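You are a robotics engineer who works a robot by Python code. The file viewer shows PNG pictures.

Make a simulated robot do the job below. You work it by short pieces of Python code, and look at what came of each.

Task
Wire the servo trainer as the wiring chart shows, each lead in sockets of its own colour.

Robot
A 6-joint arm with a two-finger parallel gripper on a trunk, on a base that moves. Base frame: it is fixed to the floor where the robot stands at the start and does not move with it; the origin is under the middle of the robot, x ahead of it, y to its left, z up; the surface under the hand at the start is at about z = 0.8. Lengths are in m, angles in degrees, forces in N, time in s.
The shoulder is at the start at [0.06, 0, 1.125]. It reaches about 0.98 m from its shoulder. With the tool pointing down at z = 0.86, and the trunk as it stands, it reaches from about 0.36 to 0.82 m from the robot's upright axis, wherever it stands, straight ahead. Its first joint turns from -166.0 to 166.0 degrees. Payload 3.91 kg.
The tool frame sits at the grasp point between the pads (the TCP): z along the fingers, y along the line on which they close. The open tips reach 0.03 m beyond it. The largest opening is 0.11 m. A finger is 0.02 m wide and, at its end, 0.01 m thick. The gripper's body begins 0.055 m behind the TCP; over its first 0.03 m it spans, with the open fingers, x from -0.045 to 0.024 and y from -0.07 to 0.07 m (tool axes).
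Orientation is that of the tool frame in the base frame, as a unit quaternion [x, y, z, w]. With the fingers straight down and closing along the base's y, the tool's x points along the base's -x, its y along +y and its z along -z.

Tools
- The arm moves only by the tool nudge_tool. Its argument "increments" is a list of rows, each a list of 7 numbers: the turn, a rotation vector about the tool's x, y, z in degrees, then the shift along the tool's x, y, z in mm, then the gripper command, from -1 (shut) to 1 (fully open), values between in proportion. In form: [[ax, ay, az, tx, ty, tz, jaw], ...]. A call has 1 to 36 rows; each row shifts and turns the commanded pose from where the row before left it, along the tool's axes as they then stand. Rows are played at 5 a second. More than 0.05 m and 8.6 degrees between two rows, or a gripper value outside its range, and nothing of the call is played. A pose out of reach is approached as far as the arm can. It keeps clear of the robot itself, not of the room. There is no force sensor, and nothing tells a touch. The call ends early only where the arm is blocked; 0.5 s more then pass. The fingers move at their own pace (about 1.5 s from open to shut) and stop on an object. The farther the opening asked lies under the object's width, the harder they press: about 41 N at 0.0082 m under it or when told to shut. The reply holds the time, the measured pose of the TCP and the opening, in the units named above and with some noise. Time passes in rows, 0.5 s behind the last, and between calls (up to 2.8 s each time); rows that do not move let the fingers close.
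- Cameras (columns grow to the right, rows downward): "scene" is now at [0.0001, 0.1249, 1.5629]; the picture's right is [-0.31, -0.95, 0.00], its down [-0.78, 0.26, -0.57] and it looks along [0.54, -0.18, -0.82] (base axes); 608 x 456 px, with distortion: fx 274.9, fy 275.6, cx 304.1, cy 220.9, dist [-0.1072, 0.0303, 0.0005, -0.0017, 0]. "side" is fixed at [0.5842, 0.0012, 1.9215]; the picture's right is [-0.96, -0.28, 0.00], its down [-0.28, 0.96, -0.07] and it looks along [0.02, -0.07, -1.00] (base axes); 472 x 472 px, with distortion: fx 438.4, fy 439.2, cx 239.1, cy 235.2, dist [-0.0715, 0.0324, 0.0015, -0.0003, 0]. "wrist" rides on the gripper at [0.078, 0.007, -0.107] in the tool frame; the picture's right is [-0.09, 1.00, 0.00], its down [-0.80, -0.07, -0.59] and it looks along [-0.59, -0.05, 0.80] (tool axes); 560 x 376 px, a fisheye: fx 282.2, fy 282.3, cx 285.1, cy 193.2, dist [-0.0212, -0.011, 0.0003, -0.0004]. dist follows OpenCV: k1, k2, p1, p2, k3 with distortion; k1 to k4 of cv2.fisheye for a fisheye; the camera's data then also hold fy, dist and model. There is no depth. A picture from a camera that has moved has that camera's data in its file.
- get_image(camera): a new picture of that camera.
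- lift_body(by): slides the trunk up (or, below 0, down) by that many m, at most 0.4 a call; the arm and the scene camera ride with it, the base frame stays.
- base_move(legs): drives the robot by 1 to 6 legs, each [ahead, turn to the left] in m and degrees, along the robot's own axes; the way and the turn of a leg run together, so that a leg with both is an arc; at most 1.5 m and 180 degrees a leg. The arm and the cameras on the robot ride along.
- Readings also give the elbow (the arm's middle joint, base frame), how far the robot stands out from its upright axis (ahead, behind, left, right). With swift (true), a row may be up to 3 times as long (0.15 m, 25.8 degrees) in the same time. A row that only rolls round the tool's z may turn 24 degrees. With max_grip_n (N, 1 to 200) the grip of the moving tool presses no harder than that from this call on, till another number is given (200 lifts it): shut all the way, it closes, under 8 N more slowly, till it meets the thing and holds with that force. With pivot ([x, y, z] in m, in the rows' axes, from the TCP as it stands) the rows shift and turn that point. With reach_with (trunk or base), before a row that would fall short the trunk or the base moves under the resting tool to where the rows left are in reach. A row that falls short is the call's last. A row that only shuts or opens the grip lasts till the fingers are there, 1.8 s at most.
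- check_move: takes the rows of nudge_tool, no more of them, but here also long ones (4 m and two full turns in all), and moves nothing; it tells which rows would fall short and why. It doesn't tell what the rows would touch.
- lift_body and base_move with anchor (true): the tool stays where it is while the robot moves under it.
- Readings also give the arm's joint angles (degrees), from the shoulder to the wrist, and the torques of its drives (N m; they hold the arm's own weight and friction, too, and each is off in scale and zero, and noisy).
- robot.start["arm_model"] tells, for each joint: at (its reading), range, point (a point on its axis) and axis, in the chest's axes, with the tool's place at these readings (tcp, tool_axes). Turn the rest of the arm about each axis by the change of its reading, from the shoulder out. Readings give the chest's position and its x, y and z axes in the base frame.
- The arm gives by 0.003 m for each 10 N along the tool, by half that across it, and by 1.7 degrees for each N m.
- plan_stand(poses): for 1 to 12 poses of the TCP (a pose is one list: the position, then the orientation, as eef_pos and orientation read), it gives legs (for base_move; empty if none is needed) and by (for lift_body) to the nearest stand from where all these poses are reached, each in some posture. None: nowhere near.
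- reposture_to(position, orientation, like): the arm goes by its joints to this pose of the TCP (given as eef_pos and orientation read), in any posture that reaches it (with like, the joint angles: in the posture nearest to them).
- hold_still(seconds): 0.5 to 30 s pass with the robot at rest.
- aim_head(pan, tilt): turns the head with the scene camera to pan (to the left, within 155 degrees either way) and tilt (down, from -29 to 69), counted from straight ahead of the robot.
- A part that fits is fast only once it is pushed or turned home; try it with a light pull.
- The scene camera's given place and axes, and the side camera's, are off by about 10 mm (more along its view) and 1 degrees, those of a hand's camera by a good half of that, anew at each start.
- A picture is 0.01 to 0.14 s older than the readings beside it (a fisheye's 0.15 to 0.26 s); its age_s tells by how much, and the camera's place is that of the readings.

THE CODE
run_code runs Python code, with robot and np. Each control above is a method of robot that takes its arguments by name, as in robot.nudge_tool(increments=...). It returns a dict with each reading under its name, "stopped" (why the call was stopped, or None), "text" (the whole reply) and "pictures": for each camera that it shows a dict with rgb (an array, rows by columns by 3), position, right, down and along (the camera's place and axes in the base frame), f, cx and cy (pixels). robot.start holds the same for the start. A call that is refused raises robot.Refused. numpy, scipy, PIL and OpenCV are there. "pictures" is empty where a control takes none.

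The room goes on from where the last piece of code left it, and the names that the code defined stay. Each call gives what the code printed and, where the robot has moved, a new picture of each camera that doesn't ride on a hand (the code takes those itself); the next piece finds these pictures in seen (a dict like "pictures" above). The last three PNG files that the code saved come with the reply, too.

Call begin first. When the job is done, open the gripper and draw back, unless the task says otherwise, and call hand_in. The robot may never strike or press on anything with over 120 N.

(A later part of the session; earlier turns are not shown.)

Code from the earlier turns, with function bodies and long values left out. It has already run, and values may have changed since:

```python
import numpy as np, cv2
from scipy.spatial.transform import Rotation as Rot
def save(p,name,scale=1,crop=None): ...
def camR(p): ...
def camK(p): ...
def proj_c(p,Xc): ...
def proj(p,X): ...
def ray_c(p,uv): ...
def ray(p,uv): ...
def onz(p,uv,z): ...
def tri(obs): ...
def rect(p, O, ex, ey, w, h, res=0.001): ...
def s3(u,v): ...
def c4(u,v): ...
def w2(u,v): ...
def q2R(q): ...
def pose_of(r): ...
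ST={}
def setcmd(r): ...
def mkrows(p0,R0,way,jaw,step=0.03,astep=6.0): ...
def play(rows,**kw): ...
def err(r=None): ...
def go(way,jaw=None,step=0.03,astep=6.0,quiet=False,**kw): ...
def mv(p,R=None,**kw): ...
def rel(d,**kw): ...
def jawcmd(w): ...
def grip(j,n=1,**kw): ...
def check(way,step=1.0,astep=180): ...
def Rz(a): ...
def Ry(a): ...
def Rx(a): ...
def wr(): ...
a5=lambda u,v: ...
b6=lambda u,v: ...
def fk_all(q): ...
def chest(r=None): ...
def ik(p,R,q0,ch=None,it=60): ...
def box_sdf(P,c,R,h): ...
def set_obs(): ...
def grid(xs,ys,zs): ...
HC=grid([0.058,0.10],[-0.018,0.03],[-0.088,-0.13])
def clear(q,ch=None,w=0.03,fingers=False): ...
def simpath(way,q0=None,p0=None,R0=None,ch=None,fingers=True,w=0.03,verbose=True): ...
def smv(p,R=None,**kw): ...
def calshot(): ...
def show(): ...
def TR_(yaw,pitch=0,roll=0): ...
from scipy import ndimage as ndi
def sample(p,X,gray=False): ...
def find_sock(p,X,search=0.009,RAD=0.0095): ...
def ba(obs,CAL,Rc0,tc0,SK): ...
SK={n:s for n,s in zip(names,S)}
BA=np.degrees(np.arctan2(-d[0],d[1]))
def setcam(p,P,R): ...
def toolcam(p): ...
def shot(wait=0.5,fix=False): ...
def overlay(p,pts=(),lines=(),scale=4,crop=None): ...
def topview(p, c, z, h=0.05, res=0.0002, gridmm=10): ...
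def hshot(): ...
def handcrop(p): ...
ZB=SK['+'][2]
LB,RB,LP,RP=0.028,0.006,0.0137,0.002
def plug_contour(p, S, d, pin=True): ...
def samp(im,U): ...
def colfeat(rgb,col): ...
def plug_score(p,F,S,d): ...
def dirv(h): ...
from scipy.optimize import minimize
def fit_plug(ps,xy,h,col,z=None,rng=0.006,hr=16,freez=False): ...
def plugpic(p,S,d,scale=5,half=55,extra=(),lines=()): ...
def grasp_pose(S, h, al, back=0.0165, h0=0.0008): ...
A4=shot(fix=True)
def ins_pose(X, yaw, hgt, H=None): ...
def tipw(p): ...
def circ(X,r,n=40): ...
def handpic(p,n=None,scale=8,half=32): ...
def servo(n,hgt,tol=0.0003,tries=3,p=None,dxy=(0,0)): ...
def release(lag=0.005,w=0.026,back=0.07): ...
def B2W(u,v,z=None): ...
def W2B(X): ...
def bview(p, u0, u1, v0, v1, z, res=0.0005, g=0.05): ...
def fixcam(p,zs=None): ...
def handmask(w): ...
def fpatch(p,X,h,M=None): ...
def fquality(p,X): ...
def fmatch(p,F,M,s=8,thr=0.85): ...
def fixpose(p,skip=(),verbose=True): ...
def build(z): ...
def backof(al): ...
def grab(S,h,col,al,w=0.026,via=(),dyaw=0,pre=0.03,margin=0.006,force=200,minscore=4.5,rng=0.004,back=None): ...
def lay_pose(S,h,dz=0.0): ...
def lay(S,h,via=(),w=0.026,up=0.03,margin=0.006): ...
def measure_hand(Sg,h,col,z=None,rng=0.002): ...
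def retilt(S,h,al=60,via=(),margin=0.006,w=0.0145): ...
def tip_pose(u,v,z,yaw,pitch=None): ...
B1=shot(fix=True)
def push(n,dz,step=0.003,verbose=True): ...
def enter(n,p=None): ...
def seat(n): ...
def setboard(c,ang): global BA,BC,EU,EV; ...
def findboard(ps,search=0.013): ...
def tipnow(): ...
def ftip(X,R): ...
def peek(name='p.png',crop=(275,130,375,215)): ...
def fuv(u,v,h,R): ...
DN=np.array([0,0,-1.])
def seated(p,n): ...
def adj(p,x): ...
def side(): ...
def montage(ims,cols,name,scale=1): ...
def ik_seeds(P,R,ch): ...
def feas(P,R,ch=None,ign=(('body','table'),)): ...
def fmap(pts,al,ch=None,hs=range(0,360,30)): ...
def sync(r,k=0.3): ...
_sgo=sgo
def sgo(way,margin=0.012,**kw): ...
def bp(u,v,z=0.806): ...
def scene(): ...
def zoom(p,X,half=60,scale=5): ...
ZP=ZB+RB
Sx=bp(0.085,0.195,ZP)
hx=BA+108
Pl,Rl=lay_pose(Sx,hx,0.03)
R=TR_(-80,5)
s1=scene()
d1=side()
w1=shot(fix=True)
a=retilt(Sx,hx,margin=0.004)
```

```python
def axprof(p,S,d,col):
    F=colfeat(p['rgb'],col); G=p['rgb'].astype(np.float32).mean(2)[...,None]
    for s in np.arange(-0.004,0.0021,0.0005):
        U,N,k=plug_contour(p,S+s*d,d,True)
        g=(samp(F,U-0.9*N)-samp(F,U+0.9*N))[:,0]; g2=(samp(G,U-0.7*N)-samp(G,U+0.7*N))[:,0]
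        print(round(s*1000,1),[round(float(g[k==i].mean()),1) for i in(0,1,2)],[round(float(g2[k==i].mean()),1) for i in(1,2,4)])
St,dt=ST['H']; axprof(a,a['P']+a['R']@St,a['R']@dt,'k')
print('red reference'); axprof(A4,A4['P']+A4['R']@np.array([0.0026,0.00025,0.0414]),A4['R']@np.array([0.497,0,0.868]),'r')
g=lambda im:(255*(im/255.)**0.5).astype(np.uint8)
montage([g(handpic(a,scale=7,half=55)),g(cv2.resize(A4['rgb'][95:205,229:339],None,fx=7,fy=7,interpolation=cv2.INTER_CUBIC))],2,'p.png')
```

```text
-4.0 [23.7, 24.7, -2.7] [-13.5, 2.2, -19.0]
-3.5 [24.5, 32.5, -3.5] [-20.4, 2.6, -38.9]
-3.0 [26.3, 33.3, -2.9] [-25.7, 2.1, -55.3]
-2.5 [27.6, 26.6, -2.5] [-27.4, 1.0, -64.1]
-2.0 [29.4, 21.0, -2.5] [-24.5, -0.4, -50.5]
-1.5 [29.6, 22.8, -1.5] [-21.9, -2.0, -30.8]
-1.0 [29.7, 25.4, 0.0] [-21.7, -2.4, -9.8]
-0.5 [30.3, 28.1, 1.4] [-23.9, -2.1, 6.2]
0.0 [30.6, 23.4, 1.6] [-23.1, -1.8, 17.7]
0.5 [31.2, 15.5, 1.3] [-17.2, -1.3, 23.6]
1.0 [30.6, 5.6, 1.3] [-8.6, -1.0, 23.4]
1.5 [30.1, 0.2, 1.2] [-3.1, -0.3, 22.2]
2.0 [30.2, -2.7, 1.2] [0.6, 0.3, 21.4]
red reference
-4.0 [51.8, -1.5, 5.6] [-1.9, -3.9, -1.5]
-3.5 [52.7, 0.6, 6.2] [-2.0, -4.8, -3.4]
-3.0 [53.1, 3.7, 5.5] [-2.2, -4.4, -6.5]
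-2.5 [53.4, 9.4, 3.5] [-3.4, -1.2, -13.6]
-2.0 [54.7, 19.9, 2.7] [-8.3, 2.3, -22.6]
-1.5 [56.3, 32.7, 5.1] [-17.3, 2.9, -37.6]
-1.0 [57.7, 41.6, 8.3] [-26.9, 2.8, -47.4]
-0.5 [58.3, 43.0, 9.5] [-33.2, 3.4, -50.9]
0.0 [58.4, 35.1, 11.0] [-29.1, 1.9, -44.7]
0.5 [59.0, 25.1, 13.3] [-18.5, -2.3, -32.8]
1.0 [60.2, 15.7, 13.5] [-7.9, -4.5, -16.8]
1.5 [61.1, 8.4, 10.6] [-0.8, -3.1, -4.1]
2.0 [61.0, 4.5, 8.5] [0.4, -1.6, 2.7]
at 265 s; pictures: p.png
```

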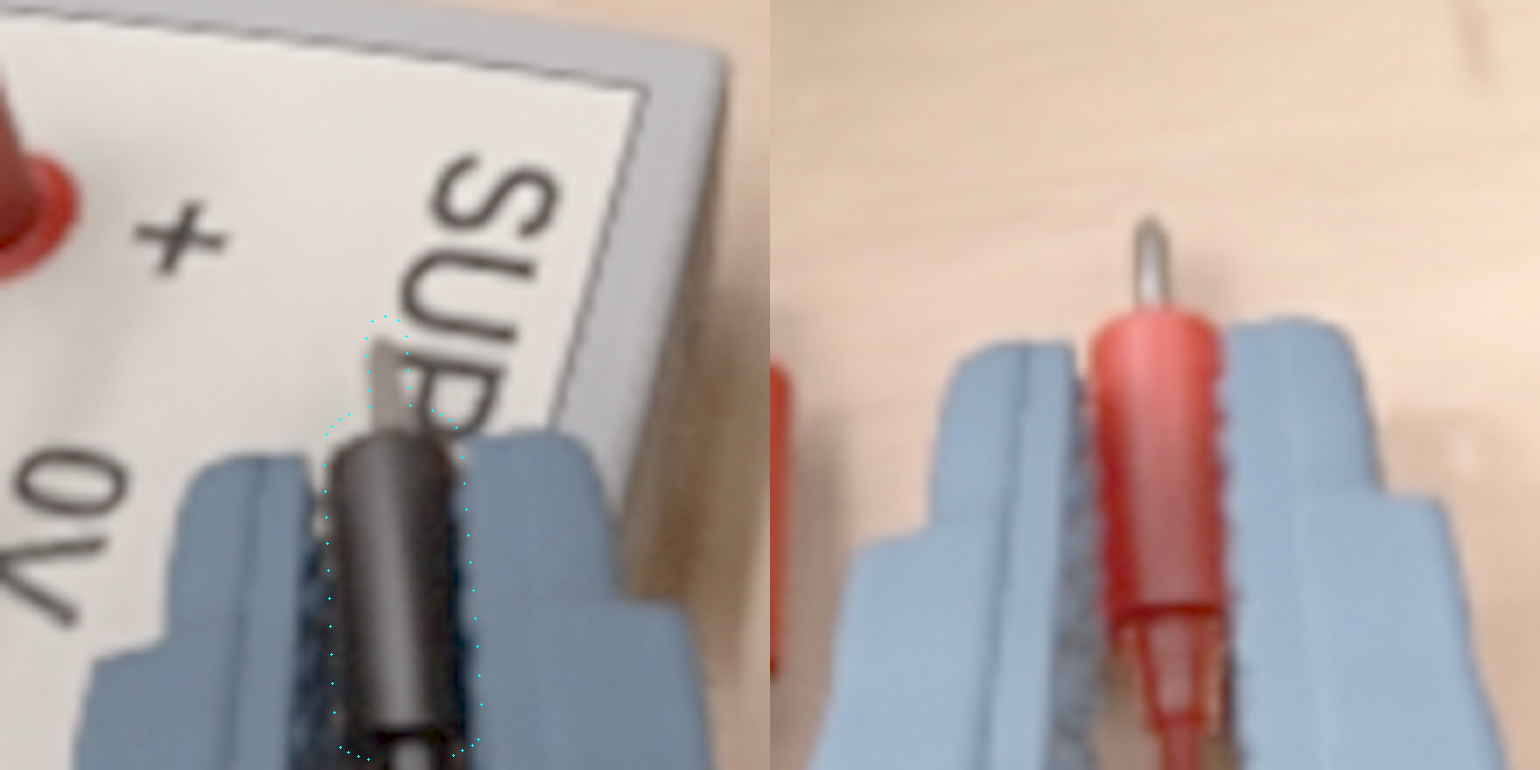

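```python
lib14=r'''
def pinfit(p,apply=True,rng=0.0045):
    St,dt=ST['H']; t=toolcam(p); G=p['rgb'].astype(np.float32).mean(2)[...,None]
    ss=np.arange(-rng,rng+1e-6,0.0001); sc=[]
    for s in ss:
        U,N,k=plug_contour(t,St+s*dt,dt); m=k==4
        sc.append((samp(G,U[m]-0.7*N[m])-samp(G,U[m]+0.7*N[m])).mean())
    sc=ndi.gaussian_filter1d(np.array(sc),1.5); s=ss[sc.argmin()]+0.0006
    ys=np.arange(-0.001,0.00101,0.00005); sy=[]
    for y in ys:
        U,N,k=plug_contour(t,St+(s-0.0003)*dt+[0,y,0],dt); m=k==3
        sy.append((samp(G,U[m]-0.8*N[m])-samp(G,U[m]+0.6*N[m])).mean())
    y=ys[int(np.argmin(sy))]
    print('  pin: along %.1f mm (contrast %.0f), across %.2f (%.0f)'%(s*1000,-sc.min(),y*1000,-min(sy)))
    if apply and -sc.min()>10: ST['H']=(St+s*dt,dt)
    return s,y,-sc.min()
'''
open('lib14.py','w').write(lib14); exec(lib14)
pinfit(a); print(ST['H'])
rel([0,0,0.03],quiet=True)
Y=-135
sgo([tip_pose(0.09,0.2,ZB+0.05,-85,15),tip_pose(0.085,0.186,ZB+0.03,Y),ins_pose(SK['0V'],Y,0.012)],step=0.015,margin=0.008)
B1=shot(fix=True); pinfit(B1,apply=False); print('tip',(tipw(B1)-SK['0V'])*1000)
montage([handpic(B1,'0V',scale=5,half=52),cv2.resize(B1['rgb'],None,fx=1.4,fy=1.4),zoom(scene(),SK['0V']+[0,0,0.04],50,5)],3,'p.png')
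```

```text
pin: along -2.0 mm (contrast 63), across -0.35 (27)
(array([0.0022, 0.0003, 0.0407]), array([0.4983, 0.    , 0.867 ]))
  sim ok True maxjump 10.1 q [-27.  59.   0.  72.  -6.  78. 171.] [(-0.0, 'fore', 'lamp', 1), (0.012, 'wrist', 'wall', 1), (0.021, 'wrist', 'lamp', 1), (0.022, 'cam', 'wall', 1)]
Traceback (most recent call last):
  File "code52", line 23, in <module>
    sgo([tip_pose(0.09,0.2,ZB+0.05,-85,15),tip_pose(0.085,0.186,ZB+0.03,Y),ins_pose(SK['0V'],Y,0.012)],step=0.015,margin=0.008)
    ~~~^^^^^^^^^^^^^^^^^^^^^^^^^^^^^^^^^^^^^^^^^^^^^^^^^^^^^^^^^^^^^^^^^^^^^^^^^^^^^^^^^^^^^^^^^^^^^^^^^^^^^^^^^^^^^^^^^^^^^^^^
  File "code44", line 4, in sgo
    r=_sgo(way,margin=margin,**kw)
RuntimeError: path refused True [(-0.0, 'fore', 'lamp', 1)] 10.144333408142373
at 265 s; pictures: scene, side
```

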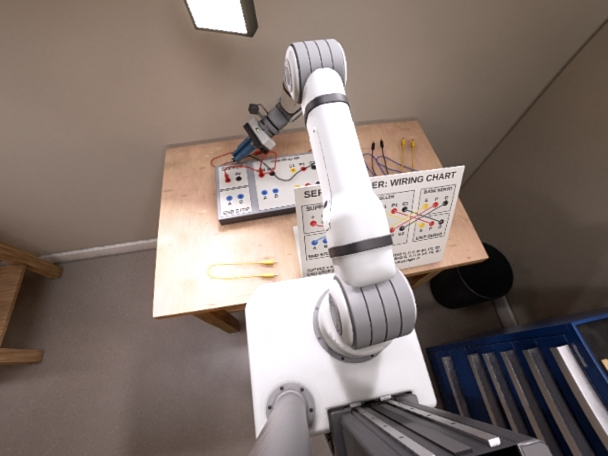

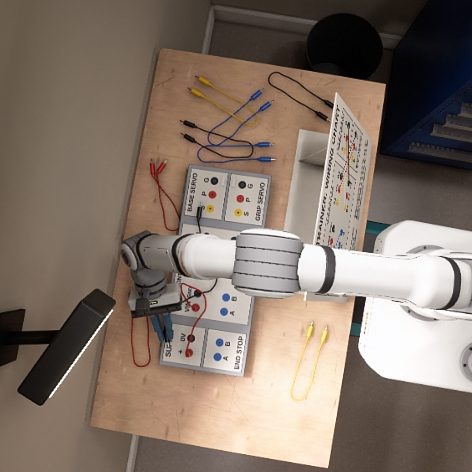

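```python
lib15=r'''
def finger_pts(w):
    out=[]
    for s in(-1,1):
        out.append(grid([-0.0102,0,0.0102],[s*w/2,s*(w/2+0.005),s*(w/2+0.0102)],np.arange(0.03,0.004,-0.004)))
        out.append(grid([-0.011,0,0.011],[s*w/2,s*(w/2+0.008),s*(w/2+0.016)],np.arange(0.007,-0.056,-0.005)))
    return np.concatenate(out)
HBD=np.r_[grid([-0.024,-0.012,0,0.012,0.024],np.linspace(-0.058,0.058,15),[-0.055]),grid([-0.024,0.024],np.linspace(-0.058,0.058,15),[-0.068,-0.08,-0.095,-0.108]),grid([-0.045],[-0.018,-0.009,0,0.009,0.018],[-0.067,-0.078,-0.09,-0.1,-0.11])]
def plugclear(P,R,w,skip=()):
    X=np.r_[finger_pts(w),HBD,HC]@R.T+P; best=(1,None)
    for n in ST['full']:
        if n in skip: continue
        r=np.hypot(X[:,0]-SK[n][0],X[:,1]-SK[n][1]); z=X[:,2]-ZB
        d1=np.hypot(np.maximum(r-0.006,0),np.maximum(z-0.028,0)); d2=np.hypot(np.maximum(r-0.003,0),np.maximum(z-0.037,0))
        d=float(np.minimum(d1,d2).min())
        if d<best[0]: best=(round(d,4),n)
    return best
def pathplugs(way,w,skip=()):
    p,R=ST['p'],ST['R']; best=(1,None)
    for p1,R1 in way:
        p1=np.asarray(p1,float); rv=Rot.from_matrix(R.T@R1).as_rotvec()
        n=max(1,int(np.linalg.norm(p1-p)/0.005)+1,int(np.degrees(np.linalg.norm(rv))/3)+1)
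        for i in range(1,n+1):
            Pi=p+(p1-p)*i/n
            if Pi[2]>ZB+0.13: continue
            b=plugclear(Pi,R@Rot.from_rotvec(rv*i/n).as_matrix(),w,skip)
            if b[0]<best[0]: best=b
        p,R=p1,R1
    return best
def sgo(way,margin=0.012,pm=0.002,skip=(),**kw):
    j=kw.get('jaw',None); j=ST['jaw'] if j is None else j
    w=0.011 if j<-0.95 else (j+1)/2*0.11
    b=pathplugs(way,w,skip)
    if b[0]<pm: raise RuntimeError('too near plug %s'%(b,))
    r=_sgo(way,margin=margin,**kw)
    if margin>=0.008 and not r['stopped']:
        e=err(r)
        if np.linalg.norm(e[0])<4: sync(r,0.12)
    return r
def leans(n,ds=range(0,360,15)):
    for d in ds:
        P,R=ins_pose(SK[n],BA+d+180,-0.014); f=feas(P,R)
        if f: print(d,'yaw',round((BA+d+360)%360-180),f[0],'q',np.round(f[1][4:]),plugclear(P,R,0.02))
'''
open('lib15.py','w').write(lib15); exec(lib15)
leans('0V',[45,60,120,135,150,165,210,240,270])
Y=BA+150-180
sgo([tip_pose(0.07,0.2,ZB+0.11,-60,10),tip_pose(-0.03,0.2,ZB+0.11,Y),tip_pose(-0.02,0.205,ZB+0.015,Y),ins_pose(SK['0V'],Y,0.012)],step=0.015,margin=0.008)
B1=shot(fix=True); pinfit(B1,apply=False); print('tip',(tipw(B1)-SK['0V'])*1000)
montage([handpic(B1,'0V',scale=5,half=52),cv2.resize(B1['rgb'],None,fx=1.4,fy=1.4),zoom(scene(),SK['0V']+[0,0,0.04],50,5)],3,'p.png')
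```

```text
45 yaw -127 (0.052, 'fore', 'lamp') q [ -9.  75. 166.] (0.0, '+')
60 yaw -112 (0.068, 'fore', 'lamp') q [-16.  71. 158.] (0.0, '+')
120 yaw -52 (0.072, 'body', 'board') q [-46.  43. 133.] (0.0, '+')
135 yaw -37 (0.065, 'cam', 'board') q [-58.  35. 131.] (0.0, '+')
150 yaw -22 (0.062, 'cam', 'board') q [-74.  28. 132.] (0.0018, '+')
165 yaw -7 (0.062, 'cam', 'board') q [-96.  21. 139.] (0.0045, '+')
210 yaw 38 (0.062, 'cam', 'board') q [ 161.   14. -169.] (0.0101, '+')
240 yaw 68 (0.062, 'cam', 'board') q [  95.   21. -138.] (0.0191, '+')
270 yaw 98 (0.062, 'cam', 'board') q [  58.   35. -131.] (0.0253, '+')
  sim ok True maxjump 8.4 q [-36.  42.   0. 113. -69.  29. 127.] [(-0.022, 'wrist', 'lamp', 0), (-0.018, 'fore', 'lamp', 0), (-0.008, 'flange', 'lamp', 0), (0.023, 'wrist', 'lamparm', 0)]
Traceback (most recent call last):
  File "code53", line 49, in <module>
    sgo([tip_pose(0.07,0.2,ZB+0.11,-60,10),tip_pose(-0.03,0.2,ZB+0.11,Y),tip_pose(-0.02,0.205,ZB+0.015,Y),ins_pose(SK['0V'],Y,0.012)],step=0.015,margin=0.008)
    ~~~^^^^^^^^^^^^^^^^^^^^^^^^^^^^^^^^^^^^^^^^^^^^^^^^^^^^^^^^^^^^^^^^^^^^^^^^^^^^^^^^^^^^^^^^^^^^^^^^^^^^^^^^^^^^^^^^^^^^^^^^^^^^^^^^^^^^^^^^^^^^^^^^^^^^^^^
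RuntimeError: path refused True [(-0.022, 'wrist', 'lamp', 0), (-0.018, 'fore', 'lamp', 0), (-0.008, 'flange', 'lamp', 0)] 8.449831826216105
at 265 s; pictures: none, as the robot has not moved
```

```python
Y=BA+162-180
way=[tip_pose(0.06,0.2,ZB+0.09,-63,55),tip_pose(-0.04,0.2,ZB+0.10,-60,40),tip_pose(-0.04,0.2,ZB+0.09,-55,-20),tip_pose(-0.03,0.2,ZB+0.05,Y),tip_pose(-0.02,0.2,ZB+0.015,Y),ins_pose(SK['0V'],Y,0.012)]
simpath(way)
sgo(way,step=0.015,margin=0.008)
B1=shot(fix=True); pinfit(B1,apply=False); print('tip',(tipw(B1)-SK['0V'])*1000)
montage([handpic(B1,'0V',scale=5,half=52),cv2.resize(B1['rgb'],None,fx=1.4,fy=1.4),zoom(scene(),SK['0V']+[0,0,0.04],50,5)],3,'p.png')
```

```text
sim ok True maxjump 9.6 q [-34.  40.   0. 117. -84.  23. 129.] [(0.034, 'fing', 'board', 5), (0.036, 'wrist', 'wall', 0), (0.051, 'fore', 'wall', 0), (0.06, 'wrist', 'lamp', 1)]
at [0.6343 0.2107 0.9016] err mm [-1.5 -0.5 -0.3] deg [-0.03 -0.25 -0.16] open 0.0107 q [-34.5, 40.1, 0.0, 117.2, -84.4, 22.9, 130.3]
  fix 17 sockets 11 labels; dP [-1.38 -0.4  -0.11] dR [ 0.16 -0.22 -0.1 ] rms 0.07
  pin: along 0.3 mm (contrast 42), across 0.50 (34)
tip [-1.3478 -0.3657 11.9322]
at 275 s; pictures: scene, side, p.png
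```

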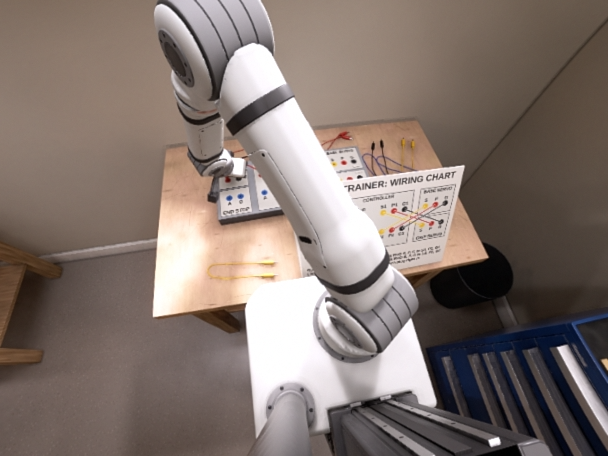

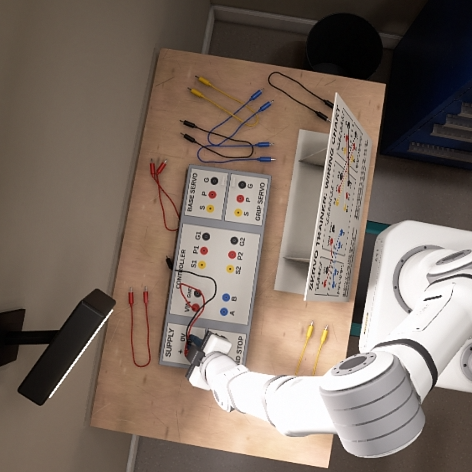

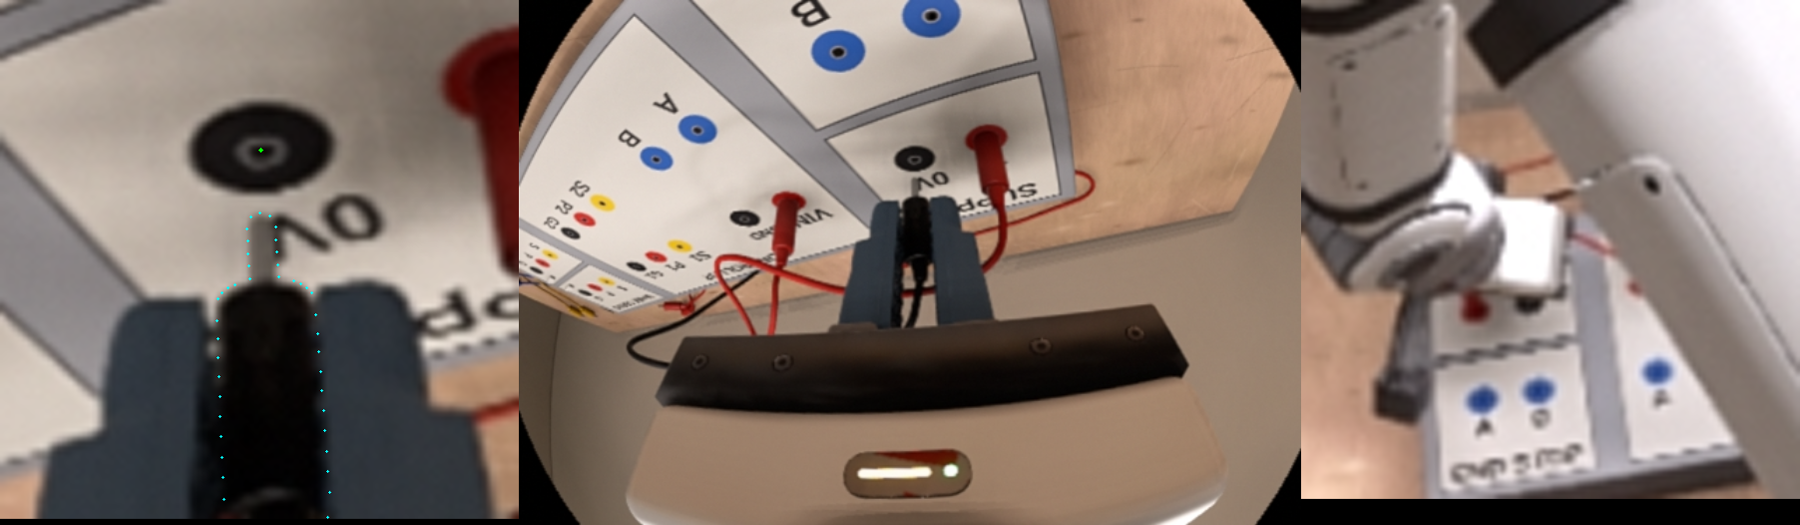

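```python
lib16=r'''
def release(n,w=0.019,back=0.075):
    if n not in ST['full']: ST['full'].append(n)
    rel([0,0,ST['lagz']/1000-0.0007],quiet=True)
    grip(jawcmd(w))
    out=[]; t0=None
    for d in(0.015,0.02,0.02,0.02):
        mv(ST['p']-d*ST['R'][:,2],quiet=True,step=0.01)
        p=shot(); fixpose(p,verbose=False); lag=(p['P']-p['cmd'][0])*1000
        tq=np.array(p['r']['joint torques']); print('  back: lag',np.round(lag,1),p['nob'],'tq',tq[[0,1,3,4,5]])
        out.append(p)
        if t0 is None: t0=lag
        if np.linalg.norm(lag-t0)>2.0: print('  PULL? stopping'); break
    ST['rel']=out
    return out
def insert(n,p=None):
    if not enter(n,p): print('NOT ENTERED'); return False
    if not seat(n): print('NOT SEATED'); return False
    print('seated',n); return True
'''
open('lib16.py','w').write(lib16); exec(lib16)
if insert('0V',B1):
    o=release('0V')
    ST['pics']+= [plugpic(o[0],SK['0V'],DN,4,48),o[-1]['rgb']]
montage(ST['pics'],5,'p.png')
```

```text
tip-socket mm [-1.35 -0.37 11.93] lag [-1.38 -0.4  -0.11]
  tip-socket mm [-0.05 -0.08  1.72] lag [-1.42 -0.45 -0.39]
  push: tip [ 0.04  0.14 -3.29] lag [-1.4 -0.3  0.8] 25 q2 torque -19.46
  push: tip [ 0.05  0.13 -8.23] lag [-1.4 -0.3  1.9] 23 q2 torque -18.54
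  push: tip [ -0.03   0.21 -12.82] lag [-1.6 -0.2  3.2] 12 q2 torque -16.48
  push: tip [ -0.01   0.21 -14.16] lag [-1.7 -0.2  3.8] 9 q2 torque -16.24
  push: tip [ -0.06  -0.05 -15.41] lag [-1.1 -0.5  4.8] 5 q2 torque -13.55
  push: tip [ -0.36   1.45 -14.9 ] lag [-1.5 -0.1  7.3] 4 q2 torque -11.57
seated 0V
opening 0.0188
  back: lag [-1.6  0.1  0.2] 25 tq [  0.78 -19.98  -4.71  -0.2    0.5 ]
  back: lag [-1.2 -0.1  0.5] 28 tq [  0.71 -19.58  -4.97  -0.19   0.51]
  back: lag [-1.5 -0.9  0.6] 32 tq [  0.58 -19.21  -5.12  -0.17   0.45]
  back: lag [-2.1 -0.5  0.5] 30 tq [  0.58 -18.05  -5.42  -0.17   0.46]
at 289 s; pictures: scene, side, p.png
```

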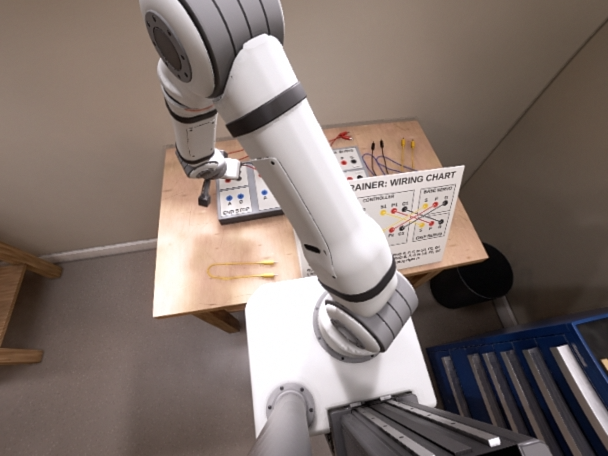

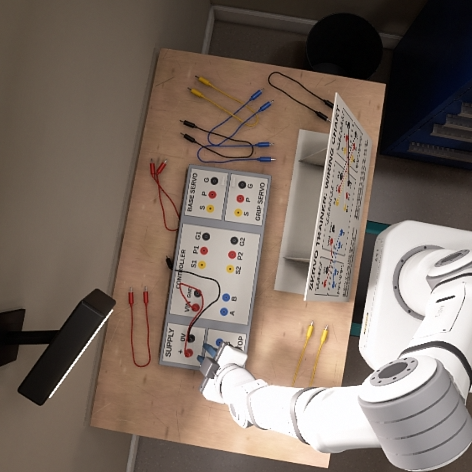

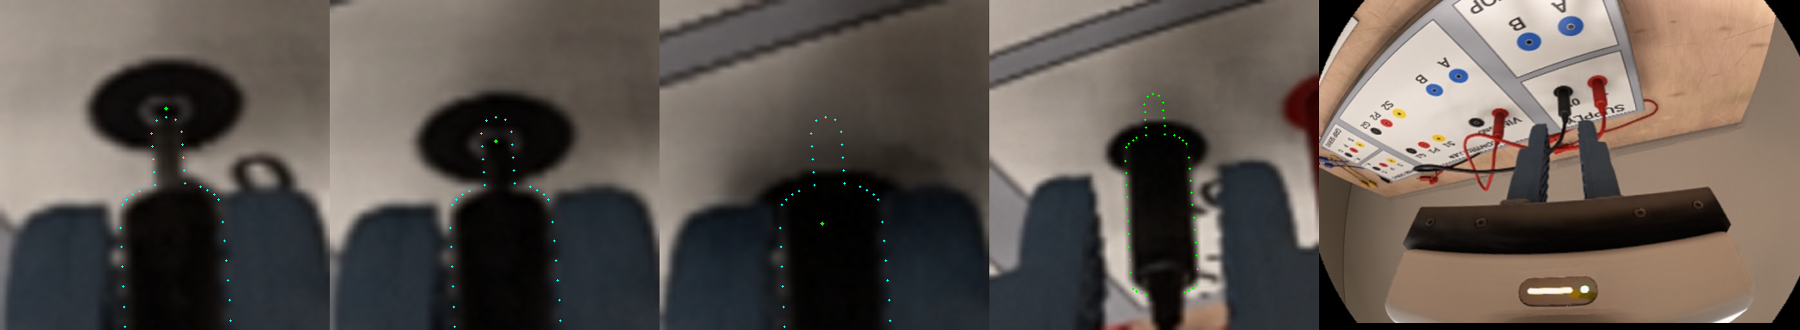

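```python
sgo([fuv(-0.04,0.19,0.14,TR_(0,0)),fuv(-0.02,0.05,0.14,TR_(50,0)),fuv(0.04,-0.02,0.12,TR_(80,5))])
v1=shot(fix=True)
sgo([fuv(0.11,-0.0,0.09,TR_(60,20))])
v2=shot(fix=True)
montage([v1,v2],2,'w.png',1.6)
```

```text
at [0.6894 0.0081 0.9904] err mm [-0.1  0.1  0.7] deg [ 0.03 -0.03  0.01] open 0.0188 q [-4.9, 32.0, 0.0, 106.0, -6.6, 43.9, -64.0]
  fix 8 sockets 14 labels; dP [-0.56 -0.38 -0.81] dR [ 0.02 -0.15 -0.14] rms 0.05
  sim ok True maxjump 6.9 q [-10.  49.   0.  80. -15.  66. -36.] [(-0.016, 'fore', 'lamp', 0), (-0.003, 'wrist', 'lamp', 0), (0.009, 'flange', 'lamp', 0), (0.029, 'fore', 'lamparm', 0)]
Traceback (most recent call last):
  File "code56", line 4, in <module>
    sgo([fuv(0.11,-0.0,0.09,TR_(60,20))])
    ~~~^^^^^^^^^^^^^^^^^^^^^^^^^^^^^^^^^^
RuntimeError: path refused True [(-0.016, 'fore', 'lamp', 0), (-0.003, 'wrist', 'lamp', 0), (0.009, 'flange', 'lamp', 0)] 6.917129145345328
at 294 s; pictures: scene, side
```

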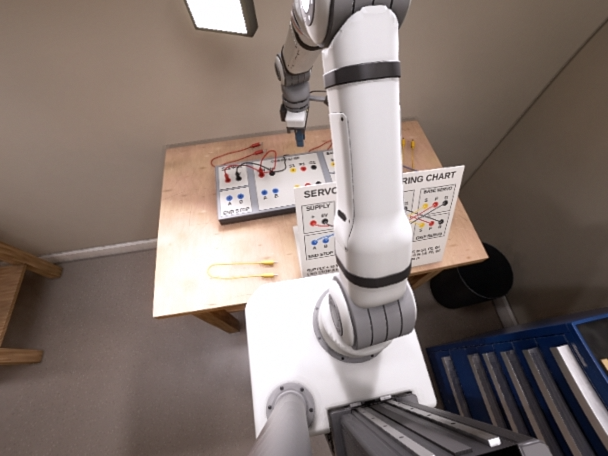

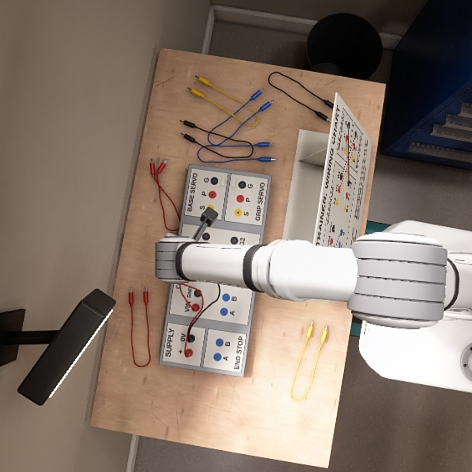

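```python
sgo([fuv(0.10,-0.06,0.10,TR_(20,0)),fuv(0.135,-0.01,0.05,TR_(-70,20))])
v2=shot(fix=True)
montage([v1,v2],2,'w.png',1.6)
```

```text
at [0.7852 0.0201 0.9176] err mm [ 0.2  0.5 -0.4] deg [-0.01  0.2   0.46] open 0.0188 q [3.6, 51.8, 0.0, 82.6, 23.6, 54.4, 57.0]
  fix 7 sockets 17 labels; dP [-0.84  0.11 -0.05] dR [0.15 0.05 0.3 ] rms 0.1
at 300 s; pictures: scene, side, w.png
```

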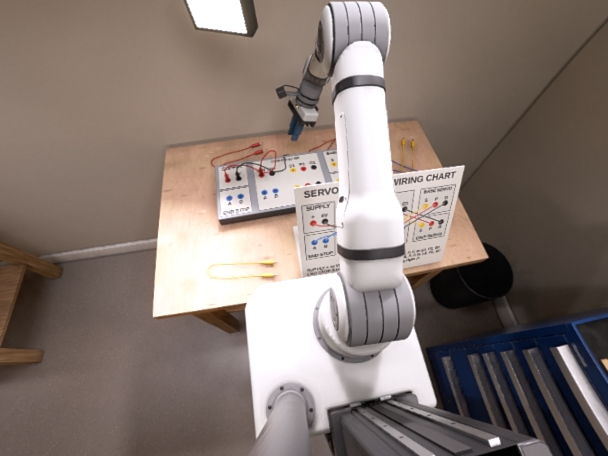

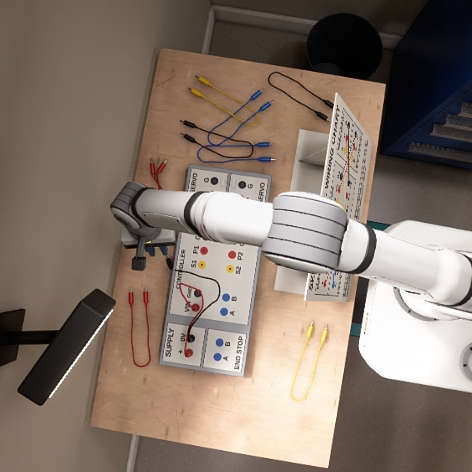

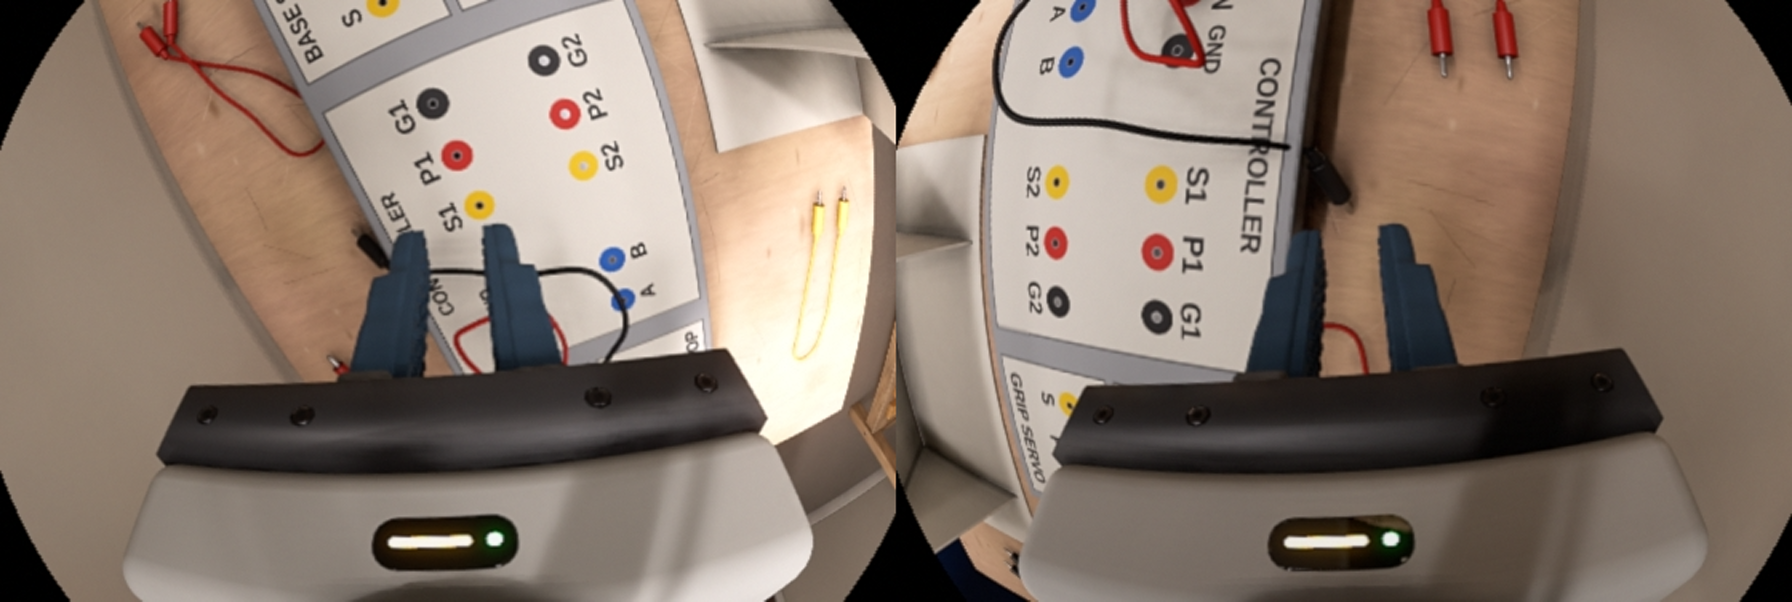

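```python
lib17=r'''
def d3(h,e): return np.cos(np.radians(e))*dirv(h)+np.array([0,0,np.sin(np.radians(e))])
def fit3d(ps,S,h,e,col,step=1.0):
    Fs=[colfeat(p['rgb'],col) for p in ps]; Fb=[ndi.gaussian_filter(F,(1.2,1.2,0)) for F in Fs]
    M=np.array(S)-0.014*d3(h,e)
    def un(x): d=d3(h+4*x[3],e+4*x[4]); return M+x[:3]/1000+0.014*d,d
    f=lambda x,FF:-np.mean([plug_score(p,F,*un(x)) for p,F in zip(ps,FF)])
    x=np.zeros(5)
    for FF in(Fb,Fb,Fs):
        r=minimize(f,x,args=(FF,),method='Nelder-Mead',options=dict(initial_simplex=np.r_[[x],x+step*np.eye(5)],xatol=0.02,fatol=1e-3)); x=r.x
    S,d=un(x); print('  3d shoulder uv',np.round(W2B(S),4),'z',round(S[2],4),'heading(b)',round(h+4*x[3]-BA,1),'elev',round(e+4*x[4],1),'score',round(-r.fun,1))
    return S,h+4*x[3],e+4*x[4]
def gam(im,g=0.6): return (255*(im/255.)**g).astype(np.uint8)
'''
open('lib17.py','w').write(lib17); exec(lib17)
f=lambda u,v:((u+.5)/1.6-.5,(v+.5)/1.6-.5)
Xa,r1=tri([(v1,f(362,240)),(v2,f(1343-896,200))]); Xb,r2=tri([(v1,f(382,262)),(v2,f(1319-896,165))]); print(Xa,Xb,r1,r2)
d=(Xa-Xb); d/=np.linalg.norm(d)
S7,h7,e7=fit3d([v1,v2],Xa,np.degrees(np.arctan2(d[1],d[0])),np.degrees(np.arcsin(d[2])),'k')
montage([gam(plugpic(v,S7,d3(h7,e7),8,40)) for v in(v1,v2)],2,'p.png')
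```

```text
[0.7702 0.0425 0.81  ] [0.7555 0.0567 0.8282] [array([-0.7, -0.3]), array([-0.5, -0.8])] [array([0.2, 0.1]), array([0.1, 0.2])]
  3d shoulder uv [0.1244 0.0064] z 0.8068 heading(b) -50.2 elev -48.7 score 7.5
at 300 s; pictures: p.png
```

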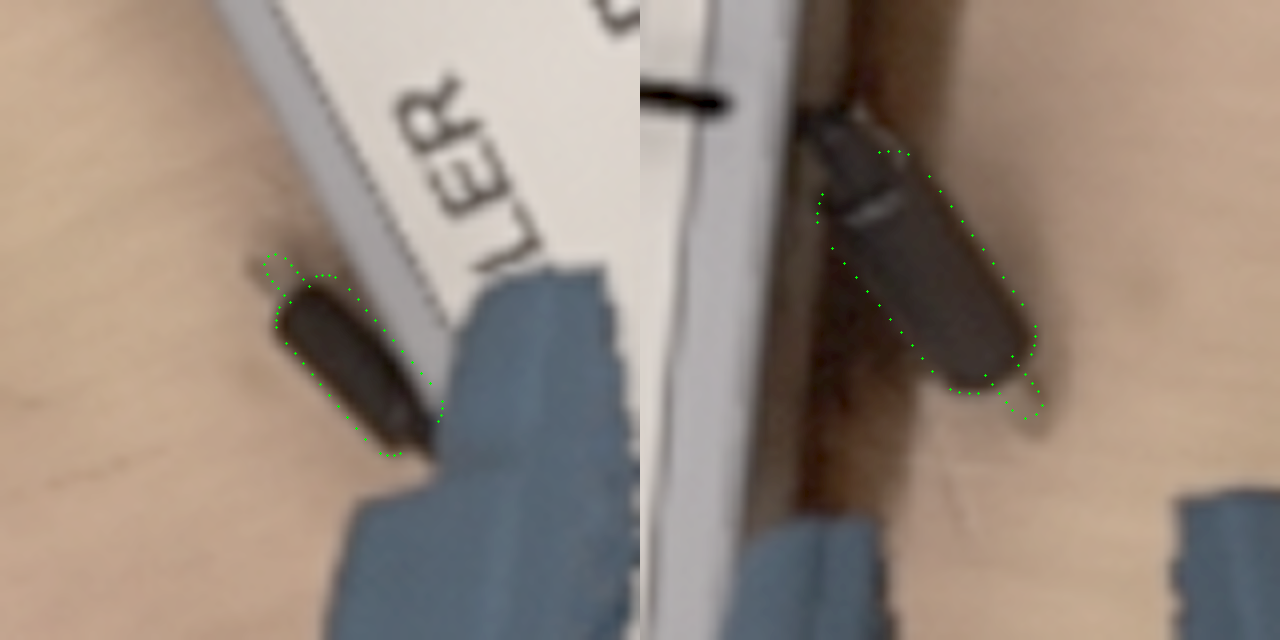

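```python
print([np.round(W2B(x),4) for z in(ZB+0.002,ZB+0.012) for x in onz(v2,[f(1280-896,146),f(1230-896,141),f(1180-896,135)],z)])
Rg=TR_(BA-5,0)
sgo([fuv(0.10,0.0,0.09,TR_(-30,5)),fuv(0.082,0.024,0.04,Rg)],jaw=jawcmd(0.028),margin=0.008)
v3=shot(fix=True)
L=[np.array([B2W(u,0.024,ZB+0.002) for u in(0.072,0.092)])]
save(gam(overlay(v3,lines=L,scale=4,crop=(170,20,400,260))),'p.png')
```

```text
[array([0.0953, 0.0281]), array([0.0708, 0.0289]), array([0.0443, 0.031 ]), array([0.0972, 0.0275]), array([0.0739, 0.0283]), array([0.0486, 0.0303])]
at [0.7239 0.0541 0.9101] err mm [-0.2 -1.   0.3] deg [0.23 0.01 0.36] open 0.0281 q [-7.2, 43.8, 0.0, 99.1, 0.2, 37.0, 9.6]
  fix 10 sockets 25 labels; dP [ 0.1  -0.45 -0.59] dR [0.16 0.05 0.1 ] rms 0.09
at 304 s; pictures: scene, side, p.png
```

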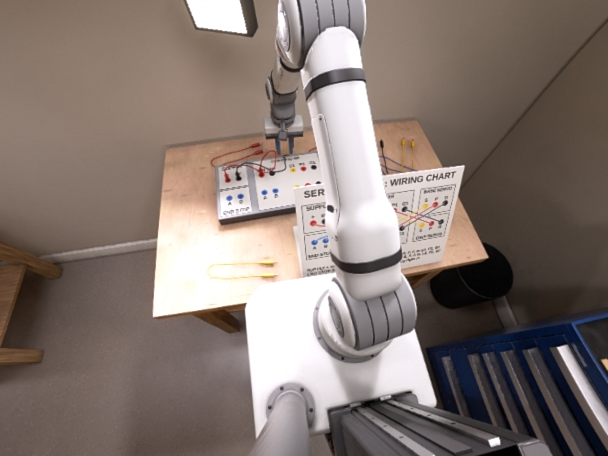

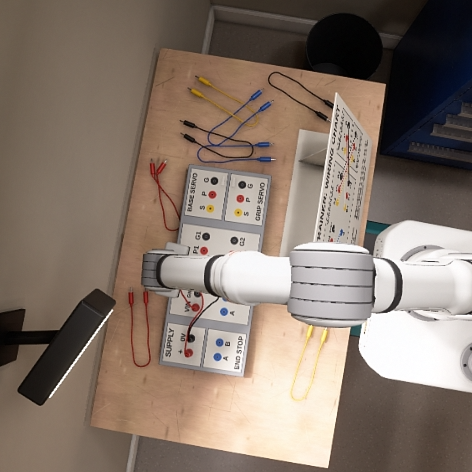

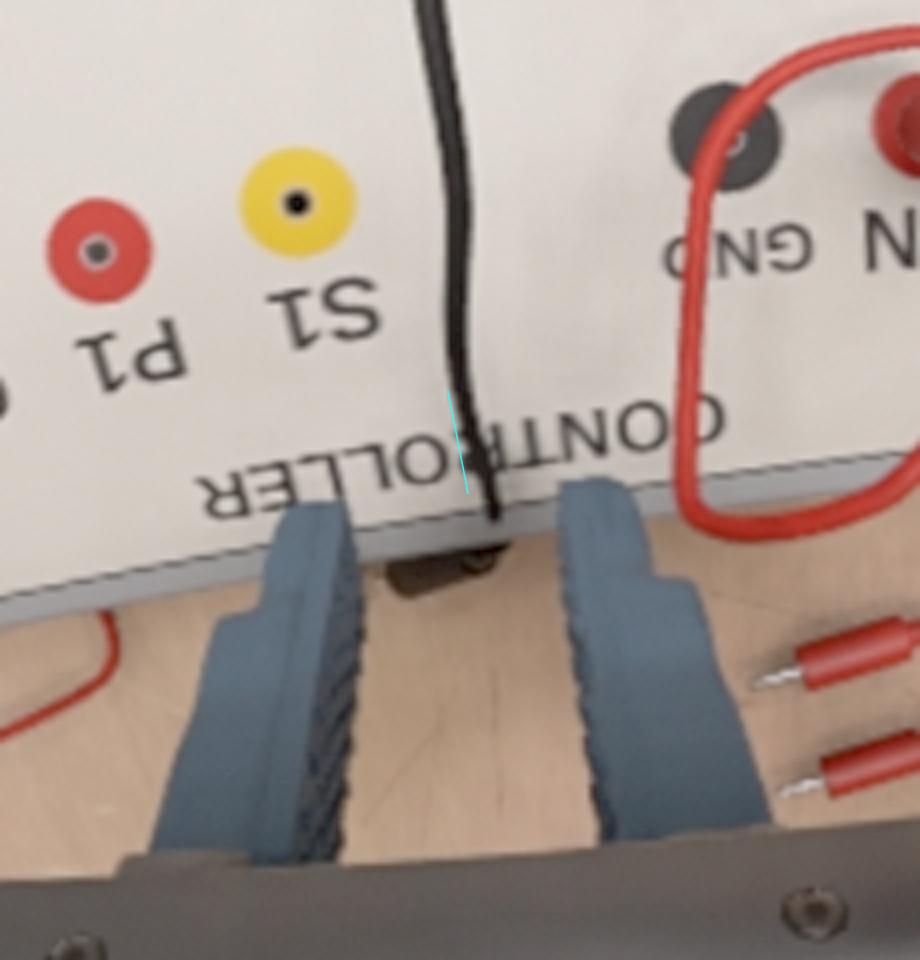

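```python
sgo([fuv(0.078,0.028,0.03,Rg),fuv(0.078,0.028,0.001,Rg)],jaw=jawcmd(0.02),margin=0.004,step=0.012)
grip(-1,max_grip_n=20)
c1=shot()
sgo([fuv(0.088,0.026,0.02,Rg),fuv(0.09,0.02,0.065,Rg)],margin=0.004,step=0.01)
c2=shot(fix=True)
montage([gam(c1['rgb'][20:260,170:400]),gam(c2['rgb'][20:260,170:400]),zoom(scene(),B2W(0.09,0.02,0.87),40,3)],3,'p.png',2.2)
```

```text
at [0.7207 0.059  0.8695] err mm [ 1.1  0.5 -1.3] deg [0.23 0.01 0.13] open 0.0199 q [-7.7, 47.8, 0.0, 99.4, 0.3, 32.8, 10.1]
opening 0.0021
at [0.7326 0.0521 0.9352] err mm [-0.  -0.2  0.4] deg [0.23 0.01 0.13] open 0.0028 q [-6.7, 42.0, 0.0, 97.4, 0.2, 40.6, 9.1]
  fix 10 sockets 29 labels; dP [ 0.12 -0.73 -0.29] dR [0.17 0.15 0.12] rms 0.09
at 310 s; pictures: scene, side, p.png
```

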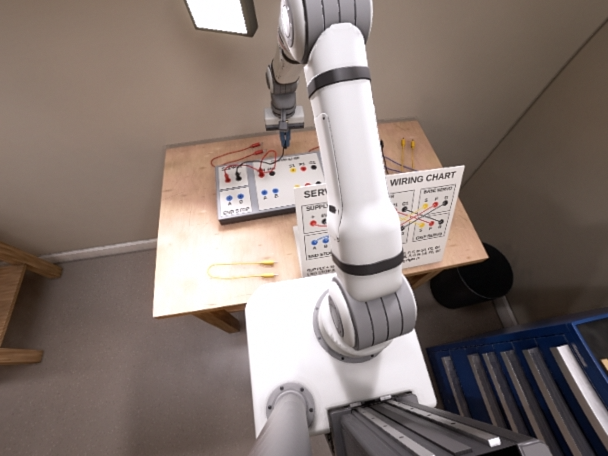

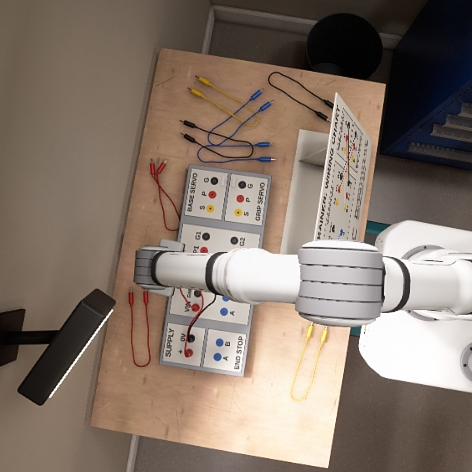

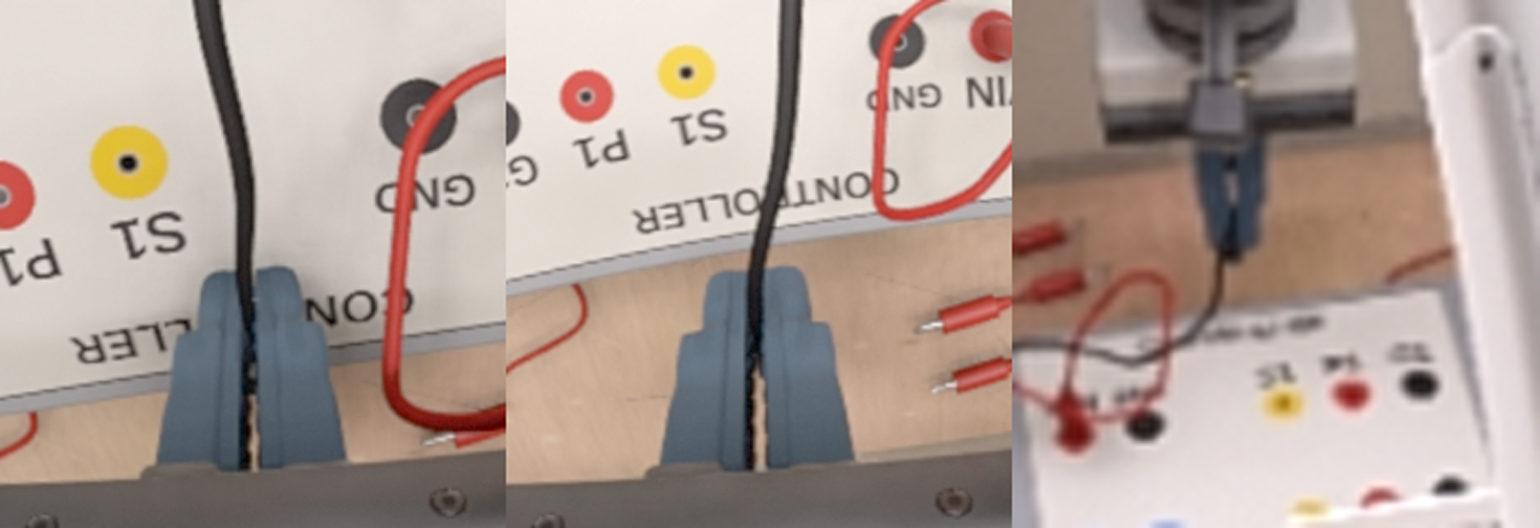

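```python
Rl=TR_(BA+255-360,0)
sgo([fuv(0.06,-0.04,0.07,Rl),fuv(0.06,-0.04,0.045,Rl),fuv(0.068,-0.01,0.003,Rl)],margin=0.004,step=0.012)
grip(jawcmd(0.022),max_grip_n=200)
sgo([fuv(0.068,-0.01,0.06,Rl),fuv(0.06,-0.09,0.07,TR_(-90,0))],margin=0.004,step=0.015)
c3=shot(fix=True)
montage([bview(c3,-0.02,0.16,-0.15,0.05,ZP,0.0003,0.02),c3],2,'p.png')
```

```text
at [0.7154 0.0191 0.874 ] err mm [ 0.2 -0.3  1.2] deg [-0.17 -0.15  0.09] open 0.0028 q [-3.8, 46.3, 0.0, 102.1, -0.2, 31.5, 106.7]
opening 0.0215
at [ 0.7187 -0.0623  0.9399] err mm [-0.3 -1.4  0.1] deg [ 0.24 -0.24 -0.16] open 0.0215 q [4.9, 38.6, 0.0, 103.5, 0.5, 37.7, 91.1]
  fix 8 sockets 11 labels; dP [-0.88 -0.85 -0.16] dR [ 0.31 -0.29 -0.18] rms 0.09
at 319 s; pictures: scene, side, p.png
```

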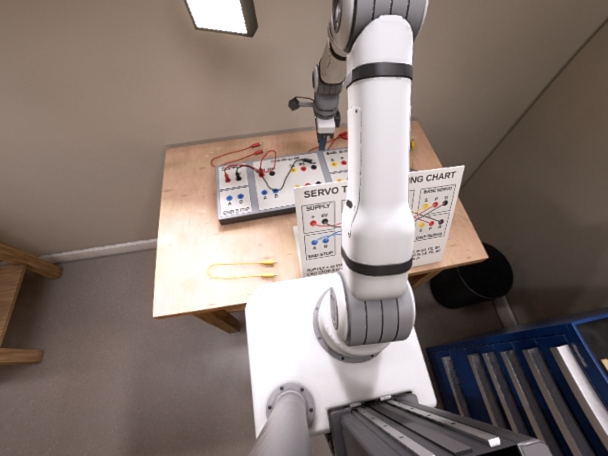

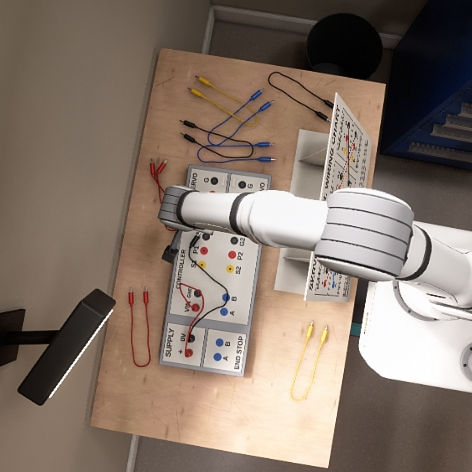

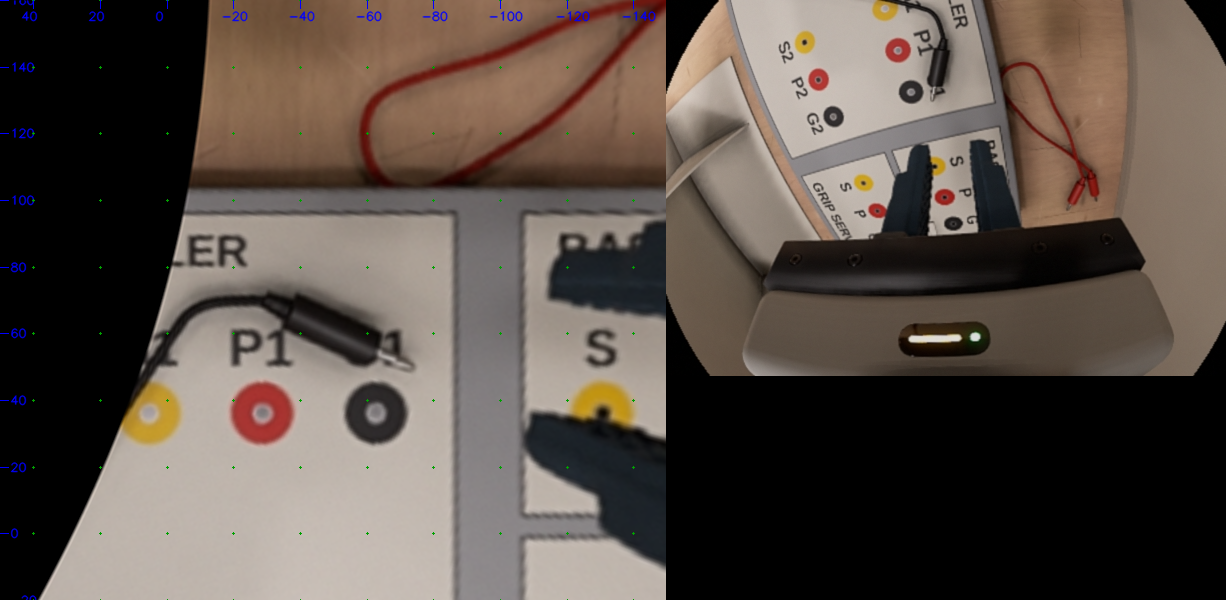

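```python
S8,h8=fit_plug(c3,bp(0.055,-0.062)[:2],BA+245,'k',z=ZP,rng=0.002,hr=8)
P,R=grasp_pose(S8,h8,60)
a=grab(S8,h8,'k',60,via=[fuv(0.06,-0.10,0.10,TR_(-20,0)),fuv(0.06,-0.10,0.10,TR_(60,10)),(P+[0,0,0.05],R)],margin=0.005,back=0.0175)
pinfit(a); ST['pics'].append(handpic(a,scale=5,half=40)); print(ST['H'])
montage([gam(i) for i in ST['pics']],4,'p.png')
```

```text
plug shoulder [ 0.7103 -0.0337  0.8458] heading 253.6 score 11.8
  fix 9 sockets 26 labels; dP [ 0.11 -0.93 -0.18] dR [-0.23 -0.51  0.1 ] rms 0.07
  plug shoulder [ 0.7098 -0.0337  0.8458] heading 252.7 score 10.1
  plug shoulder [ 0.7101 -0.0343  0.8458] heading 253.4 score 10.6
opening 0.011
  fix 12 sockets 25 labels; dP [ 0.31 -0.94 -0.62] dR [-0.17 -0.49 -0.02] rms 0.07
  plug shoulder [ 0.7102 -0.0341  0.8458] heading 254.4 score 8.8
  in tool [0.0032 0.0001 0.0421] [0.4996 0.0024 0.8662] corner z 0.8404 moved mm [0.1 0.2 0. ]
  pin: along -0.3 mm (contrast 54), across 0.20 (49)
(array([0.0032, 0.0003, 0.0421]), array([0.4996, 0.    , 0.8662]))
at 330 s; pictures: scene, side, p.png
```

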